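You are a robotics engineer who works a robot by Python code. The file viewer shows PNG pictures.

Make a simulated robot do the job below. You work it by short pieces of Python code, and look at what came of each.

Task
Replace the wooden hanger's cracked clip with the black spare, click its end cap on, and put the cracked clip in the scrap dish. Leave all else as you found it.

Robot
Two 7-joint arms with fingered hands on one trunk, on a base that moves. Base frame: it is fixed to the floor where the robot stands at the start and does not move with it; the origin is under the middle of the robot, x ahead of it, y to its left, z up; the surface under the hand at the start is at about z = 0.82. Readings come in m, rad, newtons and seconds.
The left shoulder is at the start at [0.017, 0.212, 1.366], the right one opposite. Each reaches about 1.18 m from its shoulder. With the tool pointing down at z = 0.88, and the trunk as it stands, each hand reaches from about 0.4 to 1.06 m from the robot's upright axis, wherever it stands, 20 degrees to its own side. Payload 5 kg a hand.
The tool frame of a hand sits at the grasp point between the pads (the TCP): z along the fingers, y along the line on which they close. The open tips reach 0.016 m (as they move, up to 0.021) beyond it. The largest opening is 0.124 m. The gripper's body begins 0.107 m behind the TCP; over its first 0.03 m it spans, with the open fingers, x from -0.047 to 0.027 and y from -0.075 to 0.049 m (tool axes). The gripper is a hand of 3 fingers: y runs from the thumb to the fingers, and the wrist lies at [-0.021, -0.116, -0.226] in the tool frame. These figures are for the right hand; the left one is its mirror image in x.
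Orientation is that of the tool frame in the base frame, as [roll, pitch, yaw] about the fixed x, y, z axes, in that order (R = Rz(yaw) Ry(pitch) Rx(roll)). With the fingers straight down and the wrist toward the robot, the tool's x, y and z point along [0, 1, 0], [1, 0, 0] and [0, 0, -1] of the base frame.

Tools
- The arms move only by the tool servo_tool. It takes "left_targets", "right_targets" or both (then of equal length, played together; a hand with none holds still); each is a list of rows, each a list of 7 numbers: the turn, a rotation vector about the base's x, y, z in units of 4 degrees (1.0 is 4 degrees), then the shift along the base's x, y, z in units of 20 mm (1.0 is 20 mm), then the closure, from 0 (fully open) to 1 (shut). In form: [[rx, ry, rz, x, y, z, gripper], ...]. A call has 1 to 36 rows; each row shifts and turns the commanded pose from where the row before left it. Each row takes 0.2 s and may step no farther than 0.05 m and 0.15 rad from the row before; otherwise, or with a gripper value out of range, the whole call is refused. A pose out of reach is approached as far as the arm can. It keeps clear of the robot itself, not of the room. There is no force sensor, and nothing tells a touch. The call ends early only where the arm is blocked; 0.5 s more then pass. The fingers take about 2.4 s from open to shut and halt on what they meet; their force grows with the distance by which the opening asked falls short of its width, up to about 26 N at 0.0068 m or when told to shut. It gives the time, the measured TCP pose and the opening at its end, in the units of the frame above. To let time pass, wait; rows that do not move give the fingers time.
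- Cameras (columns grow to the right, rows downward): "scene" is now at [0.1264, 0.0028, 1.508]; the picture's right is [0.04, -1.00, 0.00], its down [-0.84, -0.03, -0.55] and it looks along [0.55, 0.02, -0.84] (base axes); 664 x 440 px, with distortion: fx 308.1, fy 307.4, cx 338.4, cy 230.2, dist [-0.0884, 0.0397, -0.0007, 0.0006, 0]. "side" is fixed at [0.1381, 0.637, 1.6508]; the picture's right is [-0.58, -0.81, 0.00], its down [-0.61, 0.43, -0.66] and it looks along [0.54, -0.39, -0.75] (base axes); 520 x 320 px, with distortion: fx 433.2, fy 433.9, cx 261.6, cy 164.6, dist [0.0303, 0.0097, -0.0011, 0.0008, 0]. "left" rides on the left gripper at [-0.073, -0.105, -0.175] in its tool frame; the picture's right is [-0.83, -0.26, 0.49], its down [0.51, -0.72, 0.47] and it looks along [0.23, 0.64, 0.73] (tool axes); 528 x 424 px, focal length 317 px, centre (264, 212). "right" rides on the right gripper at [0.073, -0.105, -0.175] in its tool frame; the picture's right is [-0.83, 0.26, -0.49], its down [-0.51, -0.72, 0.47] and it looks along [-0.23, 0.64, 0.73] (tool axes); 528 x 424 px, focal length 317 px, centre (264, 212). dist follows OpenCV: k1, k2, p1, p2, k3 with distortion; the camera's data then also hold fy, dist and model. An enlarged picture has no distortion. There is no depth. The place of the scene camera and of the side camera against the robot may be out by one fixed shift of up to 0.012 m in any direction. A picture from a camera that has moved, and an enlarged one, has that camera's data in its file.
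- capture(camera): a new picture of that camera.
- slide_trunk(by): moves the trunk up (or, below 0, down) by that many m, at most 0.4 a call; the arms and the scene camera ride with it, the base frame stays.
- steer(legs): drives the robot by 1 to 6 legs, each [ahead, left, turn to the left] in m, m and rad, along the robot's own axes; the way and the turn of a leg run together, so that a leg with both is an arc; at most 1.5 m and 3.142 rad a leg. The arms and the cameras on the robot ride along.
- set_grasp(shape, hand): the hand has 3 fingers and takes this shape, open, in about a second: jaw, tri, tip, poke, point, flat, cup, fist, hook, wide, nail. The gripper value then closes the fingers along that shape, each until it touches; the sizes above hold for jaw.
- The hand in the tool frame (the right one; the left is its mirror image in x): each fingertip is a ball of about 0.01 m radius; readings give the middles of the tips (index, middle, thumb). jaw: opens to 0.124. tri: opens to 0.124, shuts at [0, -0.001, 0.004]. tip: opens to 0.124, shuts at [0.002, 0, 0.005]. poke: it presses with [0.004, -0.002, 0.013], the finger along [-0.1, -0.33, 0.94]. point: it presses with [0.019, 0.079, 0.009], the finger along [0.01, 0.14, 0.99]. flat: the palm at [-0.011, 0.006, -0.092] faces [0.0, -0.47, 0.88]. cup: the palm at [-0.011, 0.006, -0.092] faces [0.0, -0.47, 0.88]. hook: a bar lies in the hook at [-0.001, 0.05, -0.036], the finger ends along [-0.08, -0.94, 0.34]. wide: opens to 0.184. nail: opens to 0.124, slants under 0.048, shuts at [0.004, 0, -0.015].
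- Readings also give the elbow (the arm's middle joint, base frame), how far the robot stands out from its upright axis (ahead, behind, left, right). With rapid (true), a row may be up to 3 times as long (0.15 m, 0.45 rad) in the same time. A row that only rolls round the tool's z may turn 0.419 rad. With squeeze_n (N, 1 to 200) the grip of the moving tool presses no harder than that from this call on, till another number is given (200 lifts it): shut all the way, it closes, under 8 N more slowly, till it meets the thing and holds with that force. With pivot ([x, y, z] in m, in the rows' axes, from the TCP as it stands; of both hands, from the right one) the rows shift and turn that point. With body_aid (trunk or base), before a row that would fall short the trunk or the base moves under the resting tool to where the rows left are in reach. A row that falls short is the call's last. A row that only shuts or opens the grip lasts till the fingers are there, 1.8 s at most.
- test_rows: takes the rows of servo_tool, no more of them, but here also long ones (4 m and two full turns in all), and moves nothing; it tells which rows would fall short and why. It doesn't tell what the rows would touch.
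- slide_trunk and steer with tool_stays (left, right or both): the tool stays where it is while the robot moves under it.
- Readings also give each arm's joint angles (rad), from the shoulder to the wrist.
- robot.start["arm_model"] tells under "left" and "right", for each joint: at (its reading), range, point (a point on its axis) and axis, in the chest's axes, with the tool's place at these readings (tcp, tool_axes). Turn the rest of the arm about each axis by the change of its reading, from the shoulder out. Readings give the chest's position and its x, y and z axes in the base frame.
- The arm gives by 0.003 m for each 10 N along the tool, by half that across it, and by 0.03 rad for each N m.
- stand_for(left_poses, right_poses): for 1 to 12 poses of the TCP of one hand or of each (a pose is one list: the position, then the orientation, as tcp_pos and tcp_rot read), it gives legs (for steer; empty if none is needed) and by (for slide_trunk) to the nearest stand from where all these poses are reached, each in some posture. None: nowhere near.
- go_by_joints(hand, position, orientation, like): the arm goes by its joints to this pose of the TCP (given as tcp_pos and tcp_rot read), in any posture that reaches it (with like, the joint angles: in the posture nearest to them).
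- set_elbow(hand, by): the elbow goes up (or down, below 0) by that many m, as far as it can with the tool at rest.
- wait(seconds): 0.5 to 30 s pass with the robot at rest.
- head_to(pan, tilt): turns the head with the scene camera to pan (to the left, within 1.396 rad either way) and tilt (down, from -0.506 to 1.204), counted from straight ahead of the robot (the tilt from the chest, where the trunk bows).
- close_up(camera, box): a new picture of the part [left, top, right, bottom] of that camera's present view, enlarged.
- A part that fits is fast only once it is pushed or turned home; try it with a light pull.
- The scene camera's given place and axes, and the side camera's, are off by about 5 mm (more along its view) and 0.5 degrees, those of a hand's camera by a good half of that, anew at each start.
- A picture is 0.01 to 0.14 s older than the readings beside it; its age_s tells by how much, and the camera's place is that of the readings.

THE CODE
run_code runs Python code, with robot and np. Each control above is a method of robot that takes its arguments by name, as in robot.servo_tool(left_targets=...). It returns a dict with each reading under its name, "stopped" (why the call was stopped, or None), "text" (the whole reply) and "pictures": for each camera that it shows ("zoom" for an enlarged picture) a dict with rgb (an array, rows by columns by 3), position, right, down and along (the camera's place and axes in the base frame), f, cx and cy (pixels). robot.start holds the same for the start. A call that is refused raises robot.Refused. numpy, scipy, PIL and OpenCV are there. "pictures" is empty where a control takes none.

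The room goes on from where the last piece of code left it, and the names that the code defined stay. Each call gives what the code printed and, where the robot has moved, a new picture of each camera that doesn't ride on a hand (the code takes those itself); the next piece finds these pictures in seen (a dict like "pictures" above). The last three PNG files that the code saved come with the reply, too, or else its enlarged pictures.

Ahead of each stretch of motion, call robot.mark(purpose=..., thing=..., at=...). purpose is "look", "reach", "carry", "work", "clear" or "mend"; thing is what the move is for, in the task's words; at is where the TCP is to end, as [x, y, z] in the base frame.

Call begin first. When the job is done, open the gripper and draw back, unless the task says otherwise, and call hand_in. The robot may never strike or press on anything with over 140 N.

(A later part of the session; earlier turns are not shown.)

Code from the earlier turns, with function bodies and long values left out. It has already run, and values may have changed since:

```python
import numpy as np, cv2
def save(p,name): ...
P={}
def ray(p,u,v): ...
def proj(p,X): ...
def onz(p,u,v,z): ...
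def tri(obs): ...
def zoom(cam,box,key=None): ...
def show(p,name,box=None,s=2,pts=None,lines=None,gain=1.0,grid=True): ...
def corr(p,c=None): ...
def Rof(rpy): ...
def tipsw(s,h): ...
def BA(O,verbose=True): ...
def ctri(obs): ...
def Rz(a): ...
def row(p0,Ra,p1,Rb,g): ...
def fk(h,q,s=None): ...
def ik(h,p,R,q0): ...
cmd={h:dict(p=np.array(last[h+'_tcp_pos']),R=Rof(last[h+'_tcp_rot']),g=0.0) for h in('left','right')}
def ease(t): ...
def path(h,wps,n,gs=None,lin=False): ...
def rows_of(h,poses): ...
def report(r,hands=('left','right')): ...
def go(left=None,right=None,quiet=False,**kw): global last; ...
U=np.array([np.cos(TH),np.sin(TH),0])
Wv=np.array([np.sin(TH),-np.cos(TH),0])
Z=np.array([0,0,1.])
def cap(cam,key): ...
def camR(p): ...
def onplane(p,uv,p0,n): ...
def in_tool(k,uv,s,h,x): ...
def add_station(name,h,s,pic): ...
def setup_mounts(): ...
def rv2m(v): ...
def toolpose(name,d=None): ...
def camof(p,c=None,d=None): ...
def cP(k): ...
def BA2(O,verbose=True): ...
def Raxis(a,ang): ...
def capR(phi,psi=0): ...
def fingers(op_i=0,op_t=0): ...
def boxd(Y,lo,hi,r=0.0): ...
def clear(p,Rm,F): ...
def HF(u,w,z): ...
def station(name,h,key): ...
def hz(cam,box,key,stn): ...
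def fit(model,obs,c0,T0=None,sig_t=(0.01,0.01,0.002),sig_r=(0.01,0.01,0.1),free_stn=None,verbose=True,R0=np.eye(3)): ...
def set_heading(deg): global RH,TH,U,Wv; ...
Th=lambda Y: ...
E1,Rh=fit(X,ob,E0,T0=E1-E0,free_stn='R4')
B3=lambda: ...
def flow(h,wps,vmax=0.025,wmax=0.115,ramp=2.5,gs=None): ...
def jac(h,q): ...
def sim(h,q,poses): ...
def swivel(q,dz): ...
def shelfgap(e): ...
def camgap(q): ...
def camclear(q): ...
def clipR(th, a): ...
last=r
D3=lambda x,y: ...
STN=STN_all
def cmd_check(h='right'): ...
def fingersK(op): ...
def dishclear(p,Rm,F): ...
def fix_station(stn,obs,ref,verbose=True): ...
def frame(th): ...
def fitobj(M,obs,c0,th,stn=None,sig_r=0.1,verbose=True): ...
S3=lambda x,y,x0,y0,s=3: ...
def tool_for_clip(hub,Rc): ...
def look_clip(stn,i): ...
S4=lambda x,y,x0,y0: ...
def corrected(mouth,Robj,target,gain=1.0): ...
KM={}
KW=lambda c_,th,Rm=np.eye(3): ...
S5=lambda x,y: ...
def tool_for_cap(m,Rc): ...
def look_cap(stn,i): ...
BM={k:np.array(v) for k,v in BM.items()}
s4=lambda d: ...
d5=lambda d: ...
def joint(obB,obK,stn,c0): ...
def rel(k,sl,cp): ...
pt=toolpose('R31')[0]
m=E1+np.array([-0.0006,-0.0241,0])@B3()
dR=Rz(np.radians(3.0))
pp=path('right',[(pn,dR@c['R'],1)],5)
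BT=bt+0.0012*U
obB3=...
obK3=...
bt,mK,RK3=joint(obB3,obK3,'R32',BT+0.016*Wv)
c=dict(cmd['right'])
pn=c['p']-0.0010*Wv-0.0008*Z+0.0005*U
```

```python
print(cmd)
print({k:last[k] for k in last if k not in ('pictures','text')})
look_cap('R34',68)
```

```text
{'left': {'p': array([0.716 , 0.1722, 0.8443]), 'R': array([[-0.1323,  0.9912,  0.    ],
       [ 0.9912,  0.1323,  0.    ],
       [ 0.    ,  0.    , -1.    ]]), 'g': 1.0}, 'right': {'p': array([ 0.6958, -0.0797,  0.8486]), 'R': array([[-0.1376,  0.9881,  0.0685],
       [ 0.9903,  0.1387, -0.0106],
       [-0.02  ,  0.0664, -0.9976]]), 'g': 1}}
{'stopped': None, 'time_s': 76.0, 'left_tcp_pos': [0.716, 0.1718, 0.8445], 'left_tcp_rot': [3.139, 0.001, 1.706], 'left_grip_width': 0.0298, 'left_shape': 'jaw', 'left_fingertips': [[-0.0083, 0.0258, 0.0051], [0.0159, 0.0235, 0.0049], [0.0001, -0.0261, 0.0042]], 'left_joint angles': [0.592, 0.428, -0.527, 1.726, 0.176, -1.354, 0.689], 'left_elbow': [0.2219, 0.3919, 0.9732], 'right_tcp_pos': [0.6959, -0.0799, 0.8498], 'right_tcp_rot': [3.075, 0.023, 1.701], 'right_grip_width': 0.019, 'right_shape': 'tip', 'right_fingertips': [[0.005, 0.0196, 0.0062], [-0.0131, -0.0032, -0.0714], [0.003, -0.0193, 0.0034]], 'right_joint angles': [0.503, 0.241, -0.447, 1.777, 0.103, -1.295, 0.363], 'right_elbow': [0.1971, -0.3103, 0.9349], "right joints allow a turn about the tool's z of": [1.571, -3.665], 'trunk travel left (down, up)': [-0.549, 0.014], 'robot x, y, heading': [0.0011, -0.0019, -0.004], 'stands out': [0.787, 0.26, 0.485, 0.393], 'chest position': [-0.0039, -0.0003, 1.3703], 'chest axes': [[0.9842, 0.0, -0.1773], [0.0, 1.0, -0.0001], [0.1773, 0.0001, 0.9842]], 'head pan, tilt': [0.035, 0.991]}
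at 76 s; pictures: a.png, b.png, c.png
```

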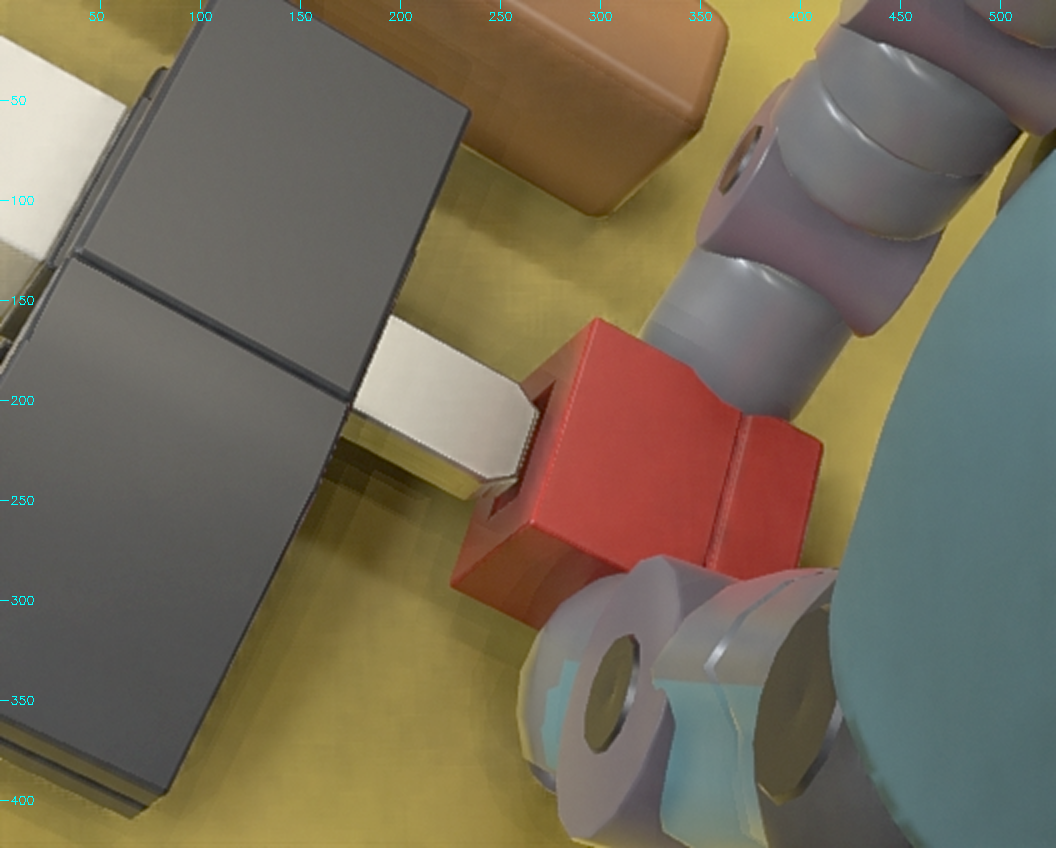

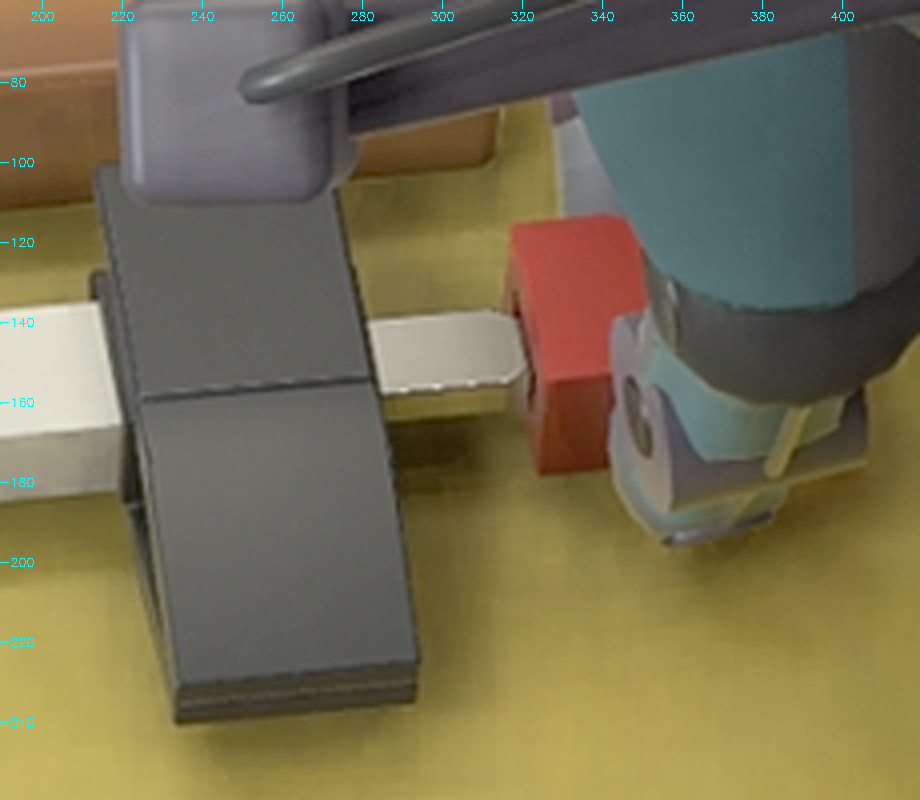

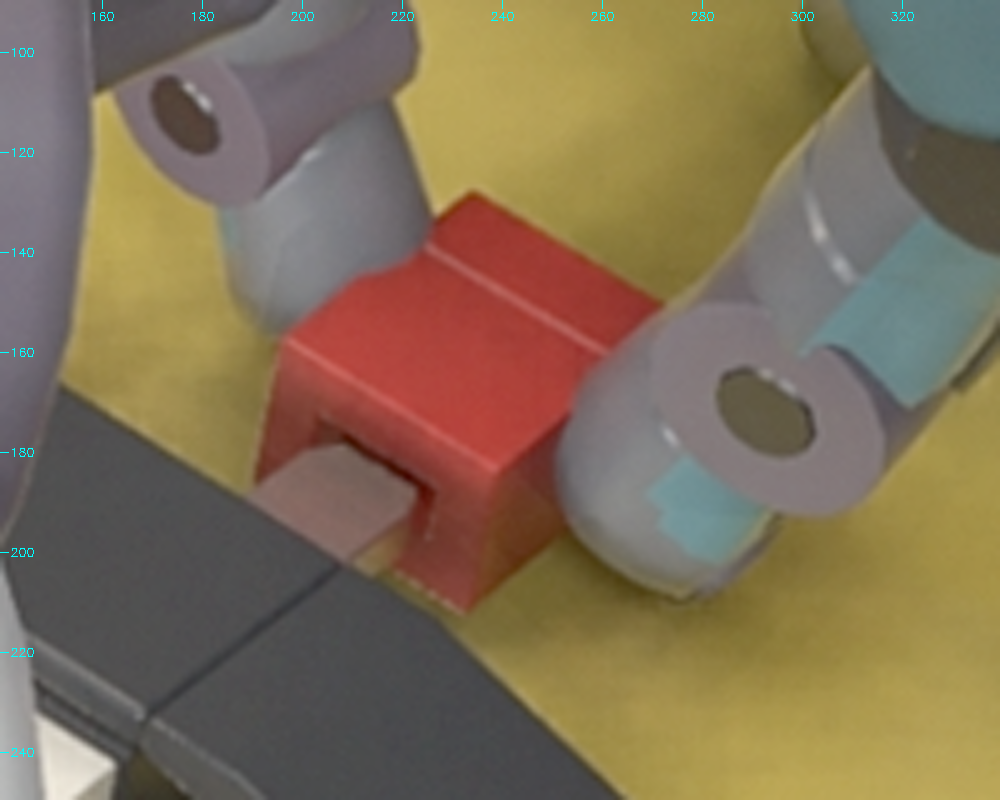

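```python
obB={'r68':dict(bTF=(259,191),bTF2=(269,205),bTN2=(258,238),bTN=(242,240)),
     's68':s4(dict(bTF=(497,310),bTF2=(517,320),bTN2=(527,366),bTN=(508,382))),
     'd68':d5(dict(bTF=(308,449),bTF2=(347,445),bTN2=(416,486),bTN=(411,518)))}
obK={'r68':dict(FL=(298.5,159),FR=(412,221),NL=(266,261),NLb=(225,292)),
     's68':s4(dict(FL=(511,226),NL=(547,378),NLb=(539,475))),
     'd68':d5(dict(FL=(287,338),FR=(474,190),NL=(498,472),NLb=(466,613)))}
c0=bt+0.0137*Wv+0.001*Wv
btn,mouth,Rm=joint(obB,obK,'R34',c0)
print(BM,KM)
show(P['r68'],'a.png',box=[220,160,310,290],s=7,gain=1.6)
show(P['d68'],'c.png',box=[180,150,250,220],s=13,gain=1.9)
```

```text
bar shift [0.1 0.1 0.4] mouth-tip [0.3 0.6 0.8] rot u,w,z [-0.1  0.9  0.7] stn [ 0.0006  0.0008 -0.0002]
{('r68', 'bTF'): [1.1, -0.2], ('r68', 'bTF2'): [-1.1, 0.8], ('r68', 'bTN2'): [-0.6, -0.6], ('r68', 'bTN'): [0.9, 1.1], ('s68', 'bTF'): [-1.3, -0.8], ('s68', 'bTF2'): [-0.2, -0.2], ('s68', 'bTN2'): [0.1, 0.4], ('s68', 'bTN'): [0.4, 0.5], ('d68', 'bTF'): [-0.1, -0.2], ('d68', 'bTF2'): [-0.4, 0.4], ('d68', 'bTN2'): [-0.8, 0.4], ('d68', 'bTN'): [0.7, -0.7], ('r68', 'FL'): [-1.0, -0.1], ('r68', 'FR'): [0.0, 0.2], ('r68', 'NL'): [-0.2, -0.3], ('r68', 'NLb'): [0.6, -0.8], ('s68', 'FL'): [0.3, 0.1], ('s68', 'NL'): [0.7, 0.6], ('s68', 'NLb'): [-0.4, -0.6], ('d68', 'FL'): [-0.2, 0.6], ('d68', 'FR'): [0.3, 0.2], ('d68', 'NL'): [0.3, -0.0], ('d68', 'NLb'): [0.2, -0.5]}
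{'bTN': array([-0.0059, -0.0025,  0.0024]), 'bTN2': array([-0.0037,  0.    ,  0.0024]), 'bTF2': array([0.0037, 0.    , 0.0024]), 'bTF': array([ 0.0059, -0.0025,  0.0024])} {'FL': array([ 0.0116, -0.0137,  0.0084]), 'FLb': array([ 0.0116, -0.0137, -0.0084]), 'Fm': array([0.0116, 0.004 , 0.0084]), 'Fmb': array([ 0.0116,  0.004 , -0.0084]), 'FR': array([0.0116, 0.0137, 0.0084]), 'FRb': array([ 0.0116,  0.0137, -0.0084]), 'NL': array([-0.0116, -0.0137,  0.0084]), 'NLb': array([-0.0116, -0.0137, -0.0084]), 'Nm': array([-0.0116,  0.004 ,  0.0084]), 'Nmb': array([-0.0116,  0.004 , -0.0084]), 'NR': array([-0.0116,  0.0137,  0.0084]), 'NRb': array([-0.0116,  0.0137, -0.0084])}
at 76 s; pictures: a.png, c.png
```

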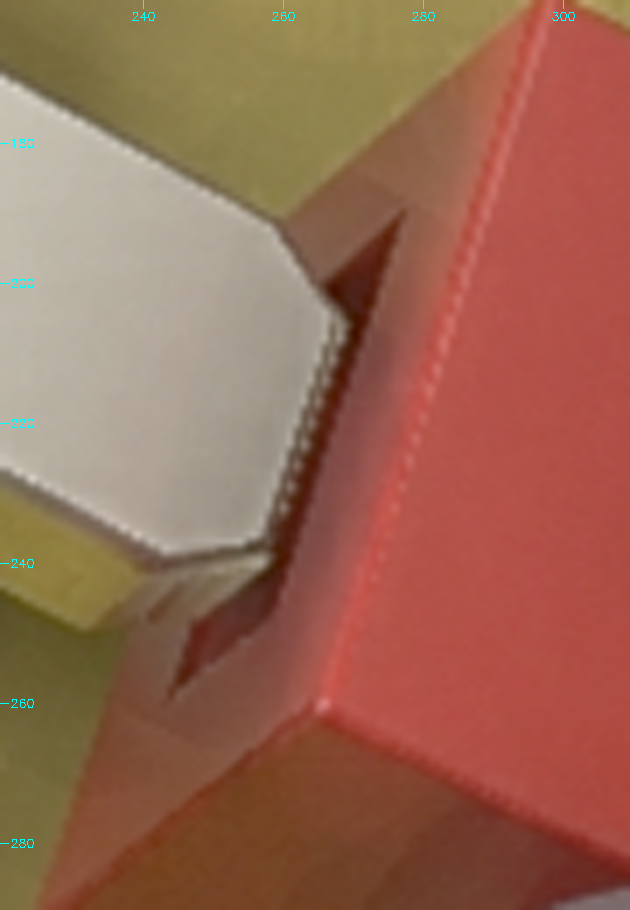

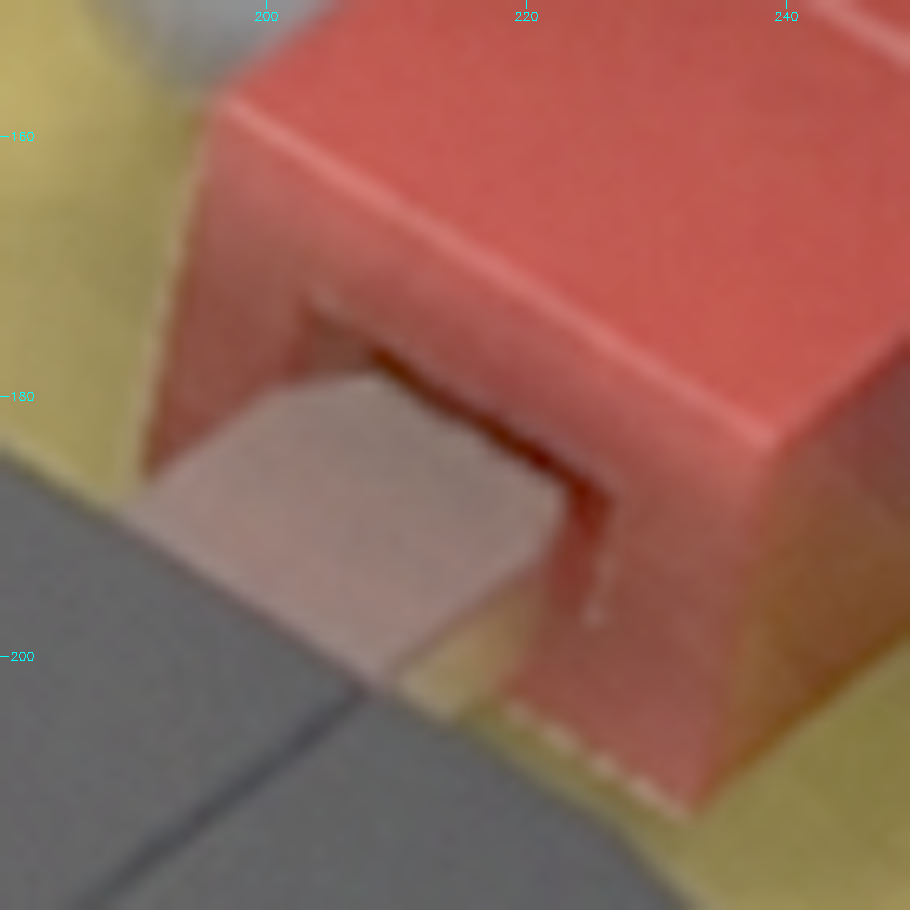

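```python
c=cmd['right']; p0=c['p'].copy(); Rk=c['R'].copy()
robot.mark(purpose='carry',thing='end cap',at=(p0-0.006*Wv).tolist())
ps=[(p0-0.0003*Wv-0.0006*Z-0.0001*U,Rk,1),(p0-0.001*Wv-0.0007*Z-0.0002*U,Rk,1),(p0-0.0025*Wv-0.0007*Z-0.0002*U,Rk,1),(p0-0.0045*Wv-0.0005*Z-0.0002*U,Rk,1),(p0-0.006*Wv-0.0003*Z-0.0002*U,Rk,1)]
go(right=ps)
look_cap('R35',69)
```

```text
t 77.3 stopped None
left pos [0.7159 0.1717 0.8445] err mm [-0.1 -0.5  0.2] rot err deg [-0.04 -0.15  0.15] w 0.0298 elbow [0.2219, 0.3919, 0.9732]
   tips tool [[-0.0083, 0.0258, 0.0051], [0.0159, 0.0235, 0.0049], [0.0001, -0.0261, 0.0042]]  world [[0.7426, 0.167, 0.8395], [0.7371, 0.1906, 0.8396], [0.69, 0.1683, 0.8402]]
right pos [ 0.6949 -0.0732  0.8483] err mm [ 0.2  0.6 -0. ] rot err deg [-0.01  0.05 -0.34] w 0.019 elbow [0.1961, -0.3053, 0.9323]
   tips tool [[0.005, 0.0196, 0.0062], [-0.0131, -0.0032, -0.0714], [0.003, -0.0193, 0.0034]]  world [[0.714, -0.0657, 0.8433], [0.6886, -0.0858, 0.9196], [0.6756, -0.0728, 0.8436]]
at 77 s; pictures: scene, side, a.png, b.png, c.png
```

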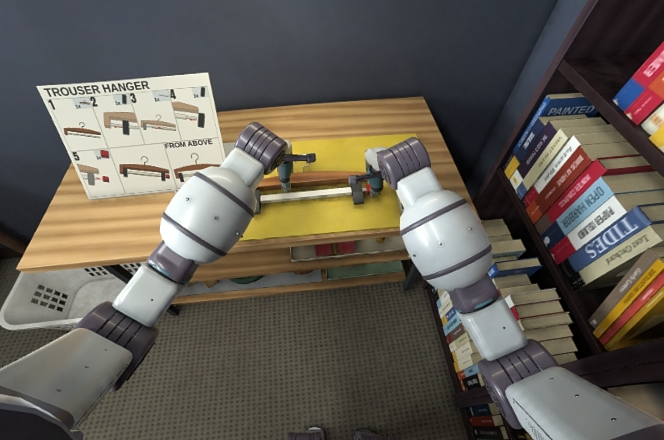

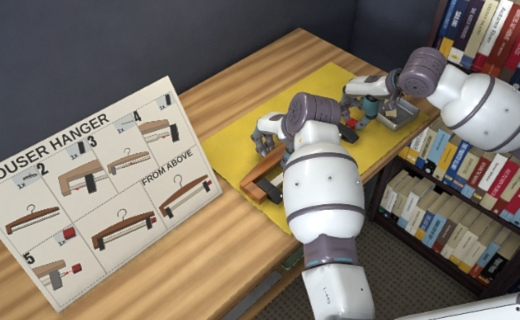

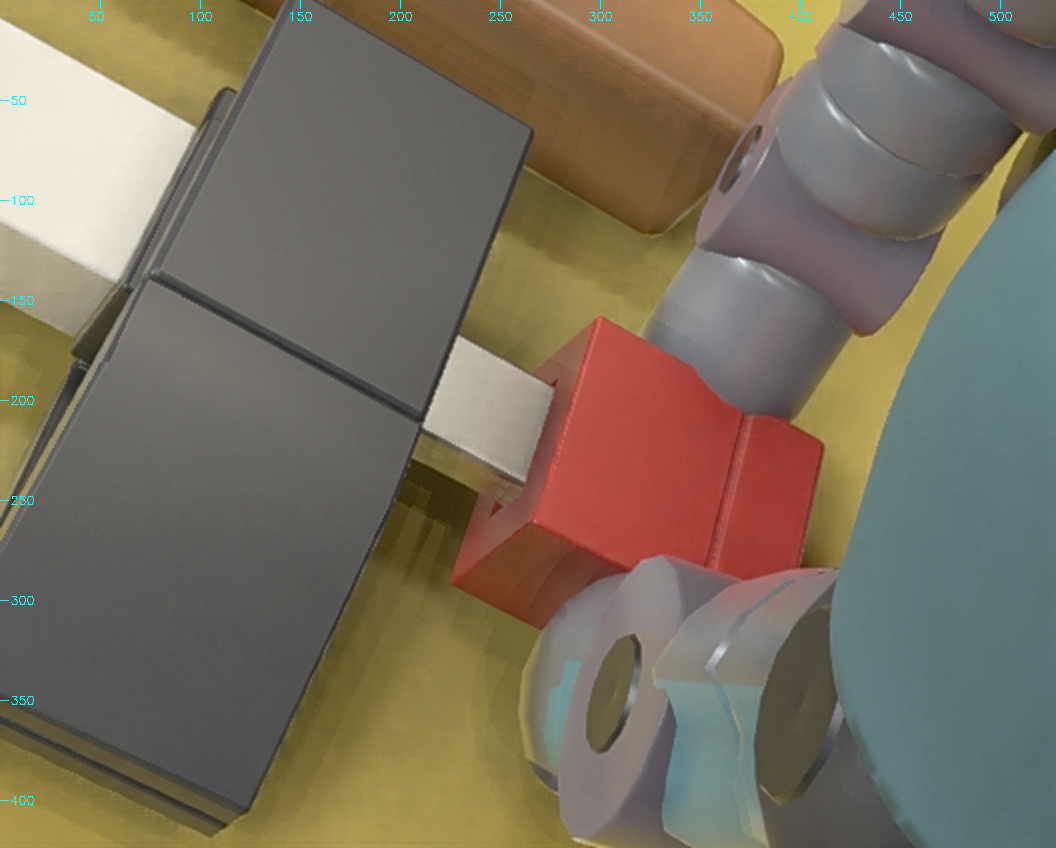

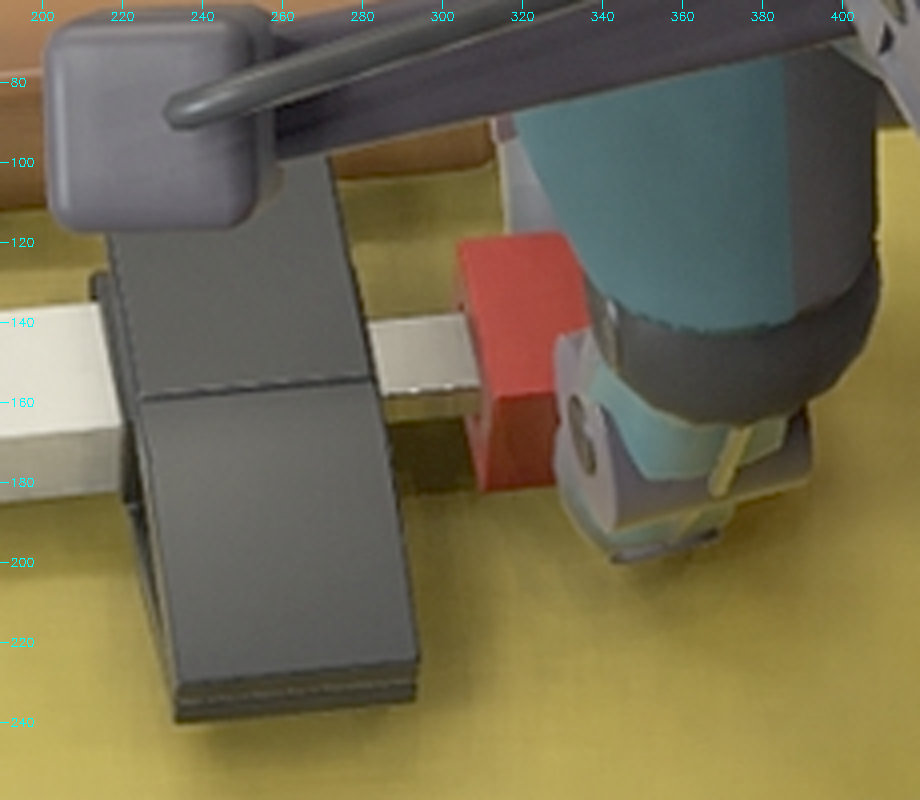

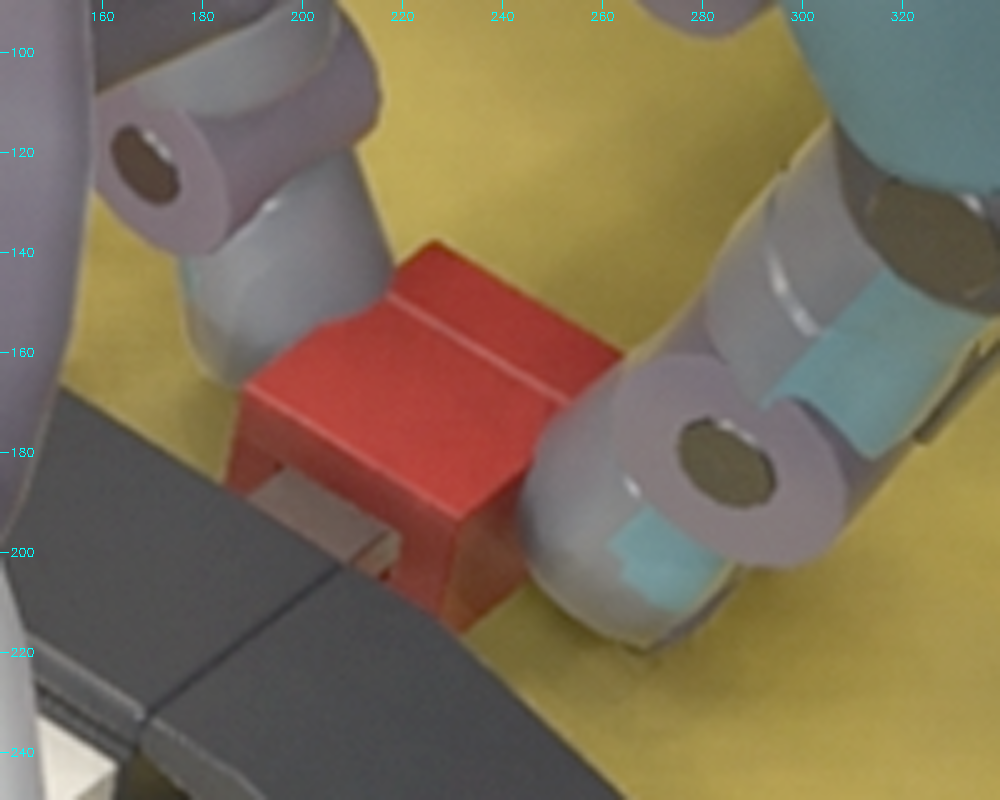

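```python
rel('r69',[(98,63),(60,141)],[(300,158),(267,260),(412,221)])
rel('r68',[(63,53),(20,131)],[(298.5,159),(266,261),(412,221)])
rel('r63',[(145,106),(115,188)],[(299,163),(271,267),(415,221)])
for k in STN:
    if k[0]=='R' and int(''.join(ch for ch in k[1:] if ch.isdigit()) or 0)>=24:
        try: print(k,np.round(1000*B3()@(toolpose(k)[0]-E1),1))
        except Exception as e: print(k,e)
print(np.round(1000*B3()@(cmd['right']['p']-E1),1))
```

```text
r69 sleeve end [  0.2 -58.6   5.8] mouth [ -0.7 -15.9   8.5] gap 42.7 yaw -0.2
r68 sleeve end [  0.1 -59.4   5.8] mouth [ 0.8 -9.9  8.5] gap 49.4 yaw 0.7
r63 sleeve end [ -1.9 -60.8   5.8] mouth [ -2.1 -29.3   8.5] gap 31.5 yaw 0.1
R24 [-99.   24.2  19. ]
R25 [-99.3  23.5   7. ]
R26 [-2.4 15.4  9.8]
R27 [-2.4 11.   8.4]
R28 [-3.   1.8 10. ]
R29 [-3.  -9.8  9.1]
R30 [-2.2 -5.4  9.7]
R31 [-2.8 -3.5  9.8]
R32 [-1.5 11.  11.2]
R33 [-1.2 10.7 10.4]
R34 [-0.5 10.  10.2]
R35 [-1.7  4.1  9.4]
[-1.7  4.1  9.1]
at 77 s; pictures: none, as the robot has not moved
```

```python
c=cmd['right']; p1=c['p'].copy(); Rk=c['R'].copy()
robot.mark(purpose='work',thing='end cap',at=(p1-0.0112*Wv).tolist())
ds=[1.5,4,7,10,12.5,14.5,16.2,17.5,18.2,18.2]
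ps=[(p1-0.001*d*Wv+min(1,d/8)*(0.0003*Z-0.0002*U),Rk,1) for d in ds]
go(right=ps)
look_cap('R36',70)
print(np.round(1000*B3()@(toolpose('R36')[0]-E1),1), np.round(1000*B3()@(cmd['right']['p']-E1),1))
```

```text
t 79.4 stopped None
left pos [0.7155 0.1732 0.8439] err mm [-0.5  1.  -0.4] rot err deg [ 0.08 -0.14  0.2 ] w 0.0298 elbow [0.218, 0.3959, 0.9748]
   tips tool [[-0.0083, 0.0258, 0.0051], [0.0161, 0.0248, 0.0049], [0.0001, -0.0261, 0.0042]]  world [[0.7422, 0.1685, 0.8389], [0.7379, 0.1925, 0.8391], [0.6896, 0.1698, 0.8396]]
right pos [ 0.6925 -0.0584  0.8487] err mm [ 0.9 -2.5  0.1] rot err deg [-0.23 -0.04 -0.11] w 0.019 elbow [0.1944, -0.2972, 0.9304]
   tips tool [[0.0039, 0.0178, 0.0047], [-0.0131, -0.0032, -0.0714], [0.0014, -0.0194, 0.0032]]  world [[0.7099, -0.0522, 0.8451], [0.6862, -0.0708, 0.92], [0.6734, -0.0597, 0.8442]]
[ -2.1 -10.8   9.8] [ -1.9 -14.1   9.4]
at 79 s; pictures: scene, side, a.png, b.png, c.png
```

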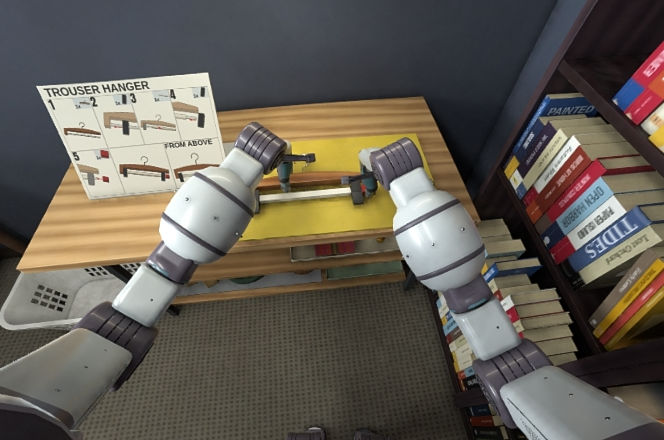

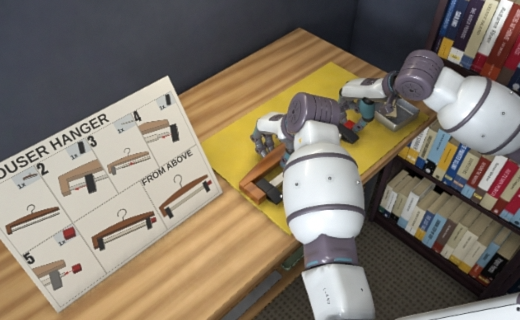

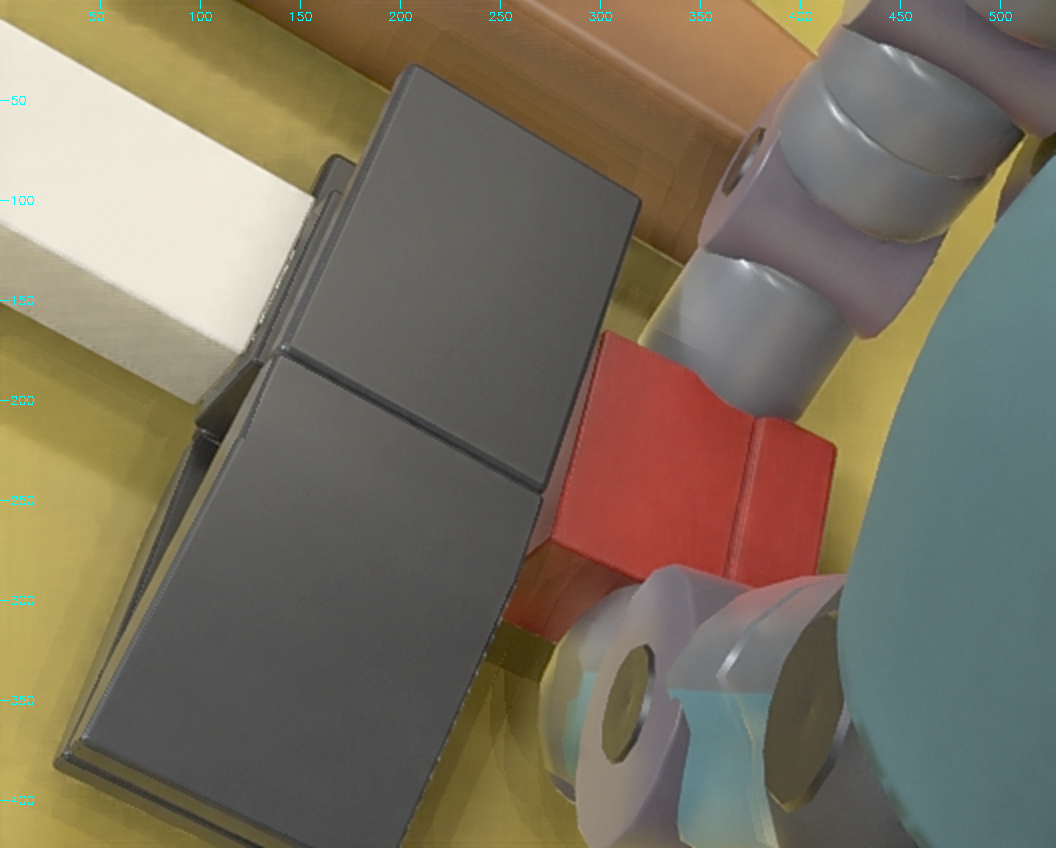

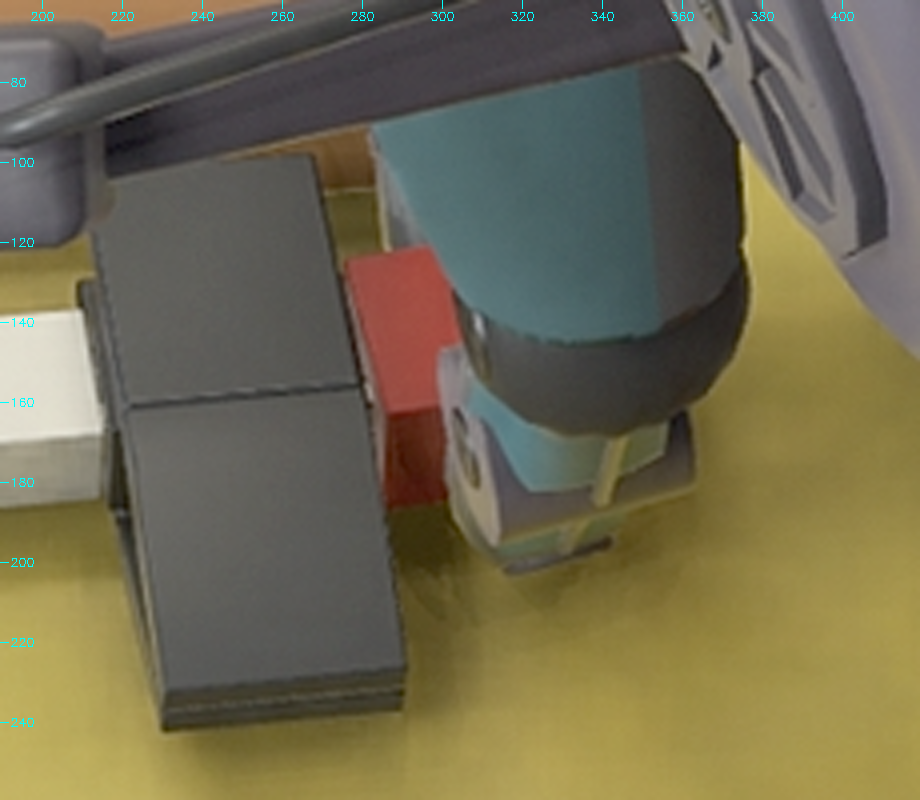

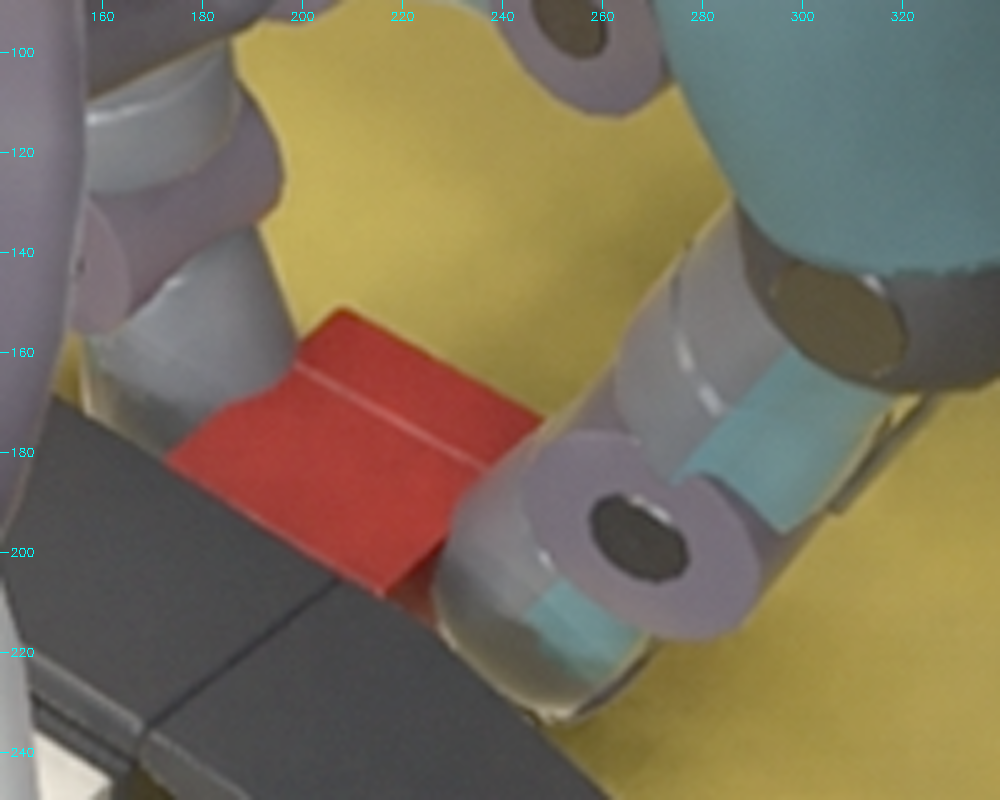

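```python
show(P['r70'],'a.png',box=[100,70,330,300],s=4,gain=1.5)
show(P['r63'],'b.png',box=[100,70,330,300],s=4,gain=1.5)
rel('r70',[(156,99),(124,178)],[(302,164),(275,270),(419,222)])
rel('r63',[(145,106),(115,188)],[(299,163),(271,267),(415,221)])
print(list(P.keys()))
```

```text
r70 sleeve end [ -0.8 -60.7   5.8] mouth [ -1.9 -29.3   8.5] gap 31.4 yaw 3.7
r63 sleeve end [ -1.9 -60.8   5.8] mouth [ -2.1 -29.3   8.5] gap 31.5 yaw 0.1
['s1', 'd1', 'd2', 'r0', 'l0', 's2', 'r1', 'r2', 'r3', 'card5', 'card4', 'sw', 'rw', 'dw', 'sb', 'db', 'sc', 't', 'r4', 'l4', 'r5', 'r6', 'd6', 'tmp', 'd7', 'r7', 'l7', 'l8', 'r9', 'l9', 'r10', 'r11', 's10', 'r12', 'l12', 'r13', 's13', 's14', 'r15', 'r16', 's16', 'r17', 'r18', 's18', 'r19', 'r20', 's20', 'r21', 'r22', 's22', 'r23', 'r24', 's24', 'd24', 'r25', 'r26', 's26', 'd26', 'd27', 's27', 'r28', 'r29', 's29', 'd29', 'r31', 'r31z', 's31', 'd31', 'r30', 's30', 'd30', 'sh1', 'sh2', 'r33', 'r34', 'r35', 'r36', 's36', 'r37', 'r38', 's38', 'r39', 'r40', 's40', 'd40', 'r41', 'd41', 's41', 'r42', 'd42', 'r43', 'r44', 'r45', 'r46', 's46', 'd46', 'r50a', 'r50', 's50', 'd50', 'r51a', 'r51', 's51', 'd51', 'r52a', 'r52', 's52', 'd52', 'r53a', 'r53', 's53', 'd53', 'r54a', 'r54', 'd54', 'd55', 's55', 'd56', 'r57a', 'r57', 'd57', 'r58a', 'r58', 'd58', 'r60a', 'r60', 's60', 'd60', 'r61a', 'r61', 's61', 'd61', 'r62a', 'r62', 's62', 'd62', 'r63a', 'r63', 's63', 'd63', 'r64a', 'r64', 's64', 'd64', 'r65a', 'r65', 's65', 'd65', 'r66a', 'r66', 's66', 'd66', 'r67a', 'r67', 's67', 'd67', 'r68a', 'r68', 's68', 'd68', 'r69a', 'r69', 's69', 'd69', 'r70a', 'r70', 's70', 'd70']
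at 79 s; pictures: a.png, b.png
```

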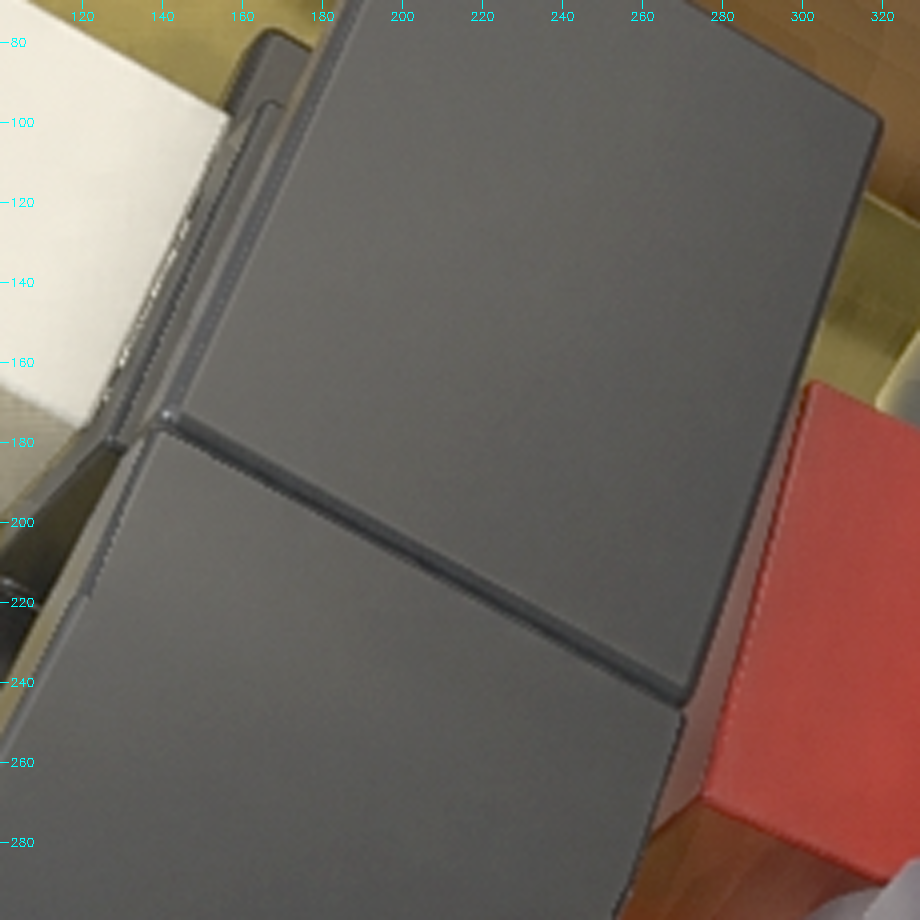

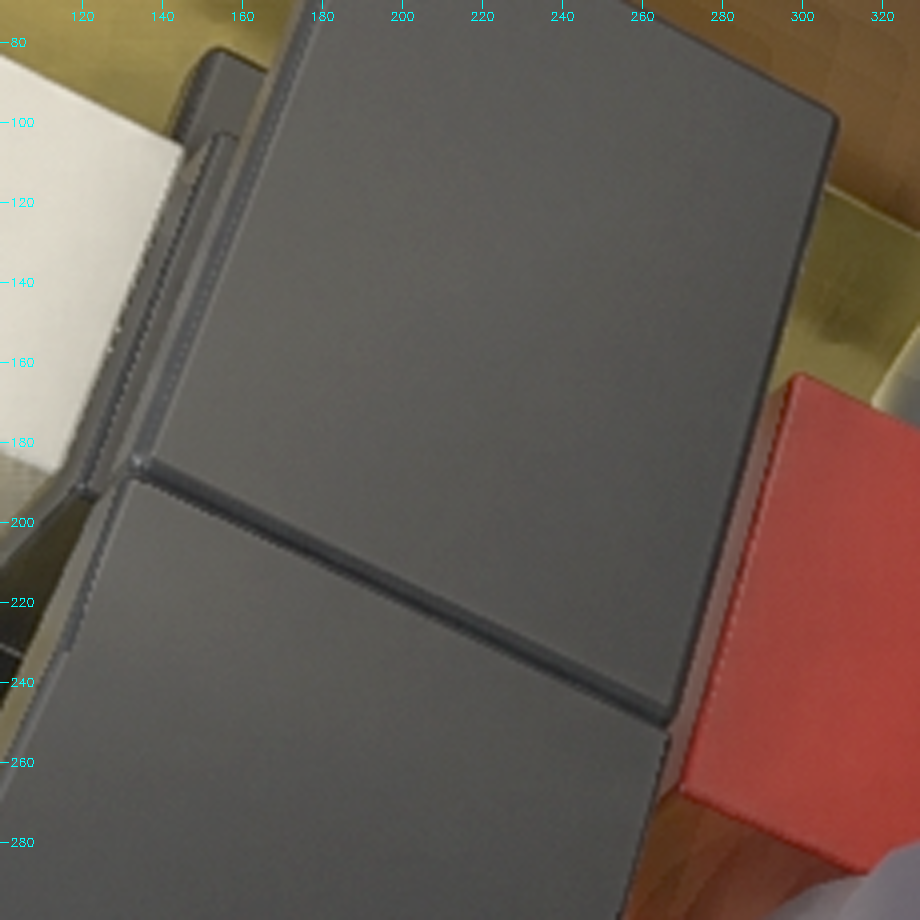

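```python
import cv2
from PIL import Image
def shift(k0,k1,box):
    a=cv2.cvtColor(P[k0]['rgb'],cv2.COLOR_RGB2GRAY).astype(np.float32); b=cv2.cvtColor(P[k1]['rgb'],cv2.COLOR_RGB2GRAY).astype(np.float32)
    l,t,r,bo=box; T=a[t:bo,l:r]; m=25
    S=b[max(0,t-m):bo+m,max(0,l-m):r+m]
    res=cv2.matchTemplate(S,T,cv2.TM_CCOEFF_NORMED); _,mx,_,loc=cv2.minMaxLoc(res)
    x,y=loc
    def sub(v0,v1,v2): return 0.5*(v0-v2)/(v0-2*v1+v2)
    dx=sub(*res[y,x-1:x+2]) if 0<x<res.shape[1]-1 else 0; dy=sub(*res[y-1:y+2,x]) if 0<y<res.shape[0]-1 else 0
    return np.round([x+dx+max(0,l-m)-l,y+dy+max(0,t-m)-t,mx],2)
for k in ['r60','r61','r62','r63','r64','r65','r66','r67','r68','r69','r70']:
    print(k,'thumb',shift('r68',k,[280,305,335,390]),'index',shift('r68',k,[355,100,420,170]),'capFL',shift('r68',k,[290,152,320,180]),'capFR',shift('r68',k,[395,205,420,235]))
ims=[Image.fromarray(P[k]['rgb']) for k in ['r62','r63','r64','r65']]
w,h=ims[0].size; M=Image.new('RGB',(2*w,2*h))
for i,im in enumerate(ims): M.paste(im,((i%2)*w,(i//2)*h))
M.save('a.png')
ims=[Image.fromarray(P[k]['rgb']).resize((528,424)) for k in ['r4','r5','r6','r7','r9','r10']]
M=Image.new('RGB',(3*528,2*424))
for i,im in enumerate(ims): M.paste(im,((i%3)*528,(i//3)*424))
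M.save('b.png')
```

```text
r60 thumb [2.83 2.   0.97] index [-0.42  0.19  0.98] capFL [-0.43  1.01  0.94] capFR [ 0.35 -1.47  0.95]
r61 thumb [2.76 1.9  0.98] index [-0.28  0.06  0.99] capFL [-0.4   0.98  0.93] capFR [ 0.34 -1.4   0.96]
r62 thumb [-3.82 -0.88  0.92] index [-0.89  0.19  0.98] capFL [-3.28 -0.53  0.89] capFR [-1.27  0.12  0.97]
r63 thumb [3.15 2.43 0.91] index [0.93 0.82 0.96] capFL [25.    9.51  0.49] capFR [3.22 0.15 0.95]
r64 thumb [-4.15 -2.15  0.92] index [-0.56  0.07  0.97] capFL [-0.21 -2.01  0.67] capFR [-1.58  1.15  0.97]
r65 thumb [-3.84 -1.52  0.92] index [-0.78  0.19  0.97] capFL [-0.98 -1.15  0.76] capFR [-1.77  1.1   0.97]
r66 thumb [-0.   -0.01  1.  ] index [-0.01  0.    1.  ] capFL [ 0.02 -0.05  0.99] capFR [-0.01  0.03  1.  ]
r67 thumb [-0.01 -0.    1.  ] index [-0.  0.  1.] capFL [0. 0. 1.] capFR [0.   0.02 1.  ]
r68 thumb [-0.01  0.    1.  ] index [-0.  0.  1.] capFL [-0. -0.  1.] capFR [0. 0. 1.]
r69 thumb [ 0.7  -0.1   0.93] index [ 0.3  -0.24  0.99] capFL [ 1.12 -0.65  0.92] capFR [ 0.33 -0.07  0.98]
r70 thumb [8.26 5.34 0.87] index [1.45 0.67 0.97] capFL [25.   10.04  0.48] capFR [6.85 2.01 0.95]
at 79 s; pictures: a.png, b.png
```

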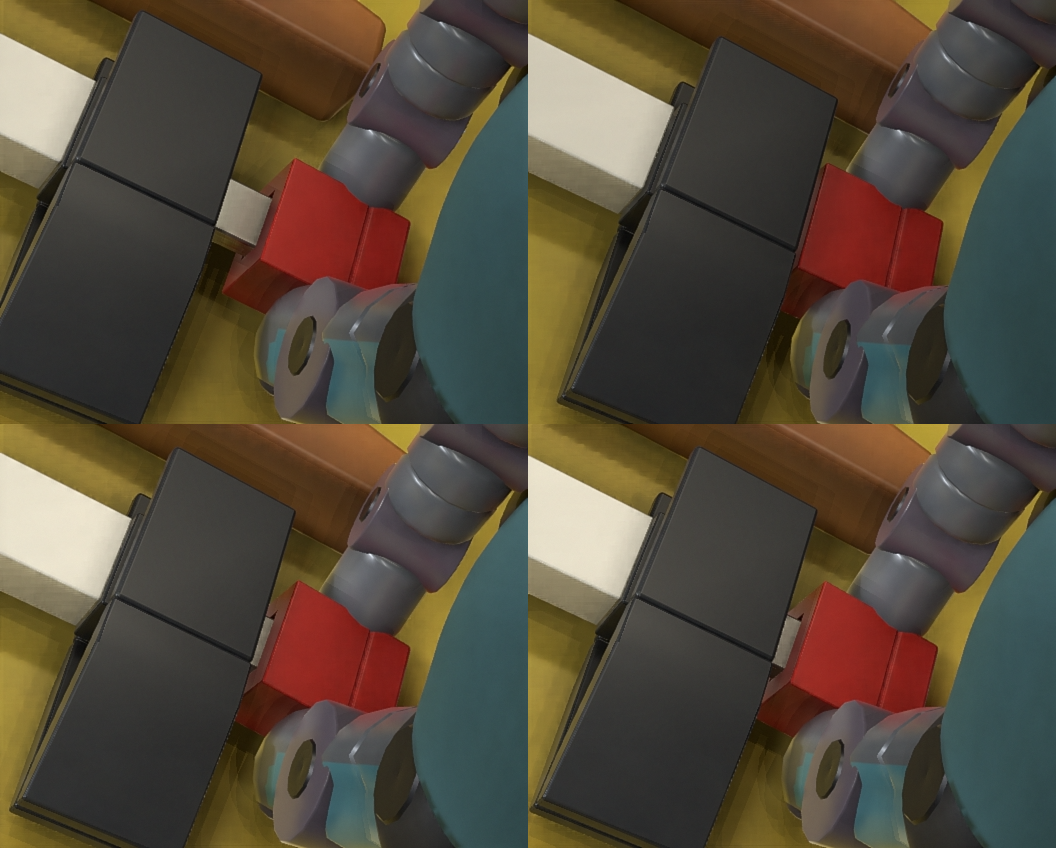

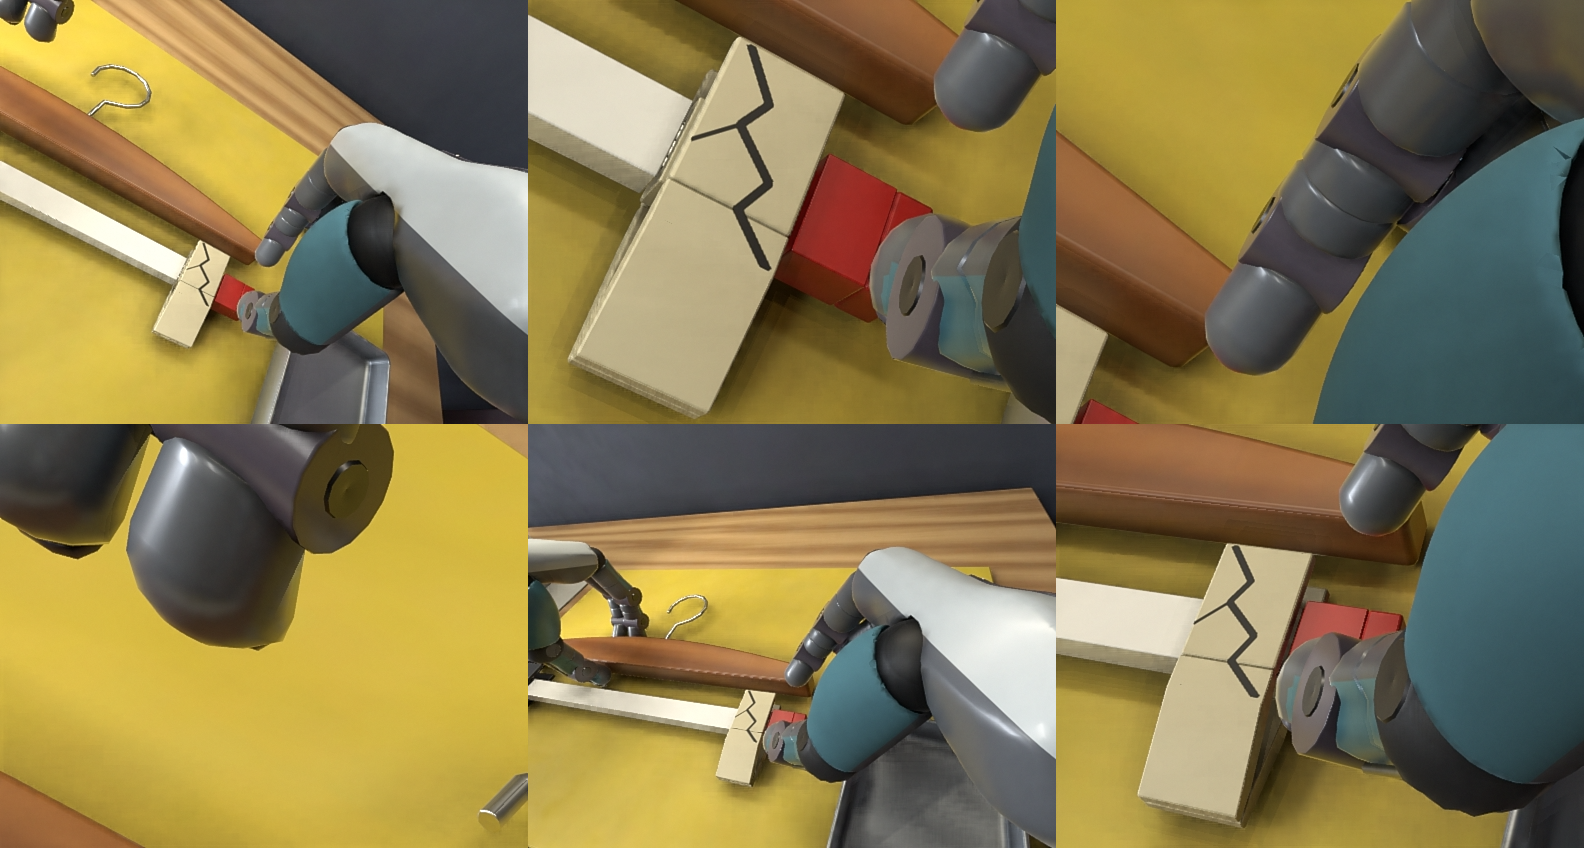

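```python
c=cmd['right']; p2=c['p'].copy(); Rk=c['R'].copy()
capc=E1+B3().T@np.array([-0.0012,-0.0156,0.0])
piv=np.array([p2[0],p2[1],p2[2]])+0.002*Wv*0   # turn about the pinch itself
robot.mark(purpose='work',thing='end cap',at=(p2-0.0025*Wv).tolist())
print(Rz(1.0)[:2,:2])
def RzD(d): 
    a=np.radians(d); return np.array([[np.cos(a),-np.sin(a),0],[np.sin(a),np.cos(a),0],[0,0,1]])
ps=[(p2-0.0025*f*Wv,RzD(-3.5*f)@Rk,1) for f in (0.3,0.7,1.0,1.0)]
go(right=ps)
look_cap('R37',71)
print(np.round(1000*B3()@(toolpose('R37')[0]-E1),1), np.round(1000*B3()@(cmd['right']['p']-E1),1))
k='r71'; print(k,'thumb',shift('r68',k,[280,305,335,390]),'index',shift('r68',k,[355,100,420,170]),'capFR',shift('r68',k,[395,205,420,235]))
```

```text
[[ 0.5403 -0.8415]
 [ 0.8415  0.5403]]
t 80.4 stopped None
left pos [0.7148 0.1744 0.8453] err mm [-1.2  2.2  1. ] rot err deg [ 0.06 -0.03  0.32] w 0.0297 elbow [0.2211, 0.3941, 0.9722]
   tips tool [[-0.0083, 0.0258, 0.0051], [0.0161, 0.0248, 0.0049], [0.0009, -0.0259, 0.0037]]  world [[0.7415, 0.1697, 0.8402], [0.7371, 0.1938, 0.8404], [0.689, 0.1717, 0.8416]]
right pos [ 0.6902 -0.0563  0.8483] err mm [-1.  -2.9 -0.3] rot err deg [-0.3   0.14  0.18] w 0.019 elbow [0.1995, -0.3, 0.9299]
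   tips tool [[0.0053, 0.018, 0.0057], [-0.0131, -0.0032, -0.0714], [0.002, -0.0189, 0.003]]  world [[0.7081, -0.0497, 0.8436], [0.6834, -0.0682, 0.9197], [0.6714, -0.0559, 0.8441]]
[ -3.3 -13.8   9.1] [ -1.9 -16.6   9.4]
r71 thumb [6.13 4.25 0.9 ] index [1.01 1.   0.97] capFR [5.85 2.15 0.95]
at 80 s; pictures: scene, side, a.png, b.png, c.png
```

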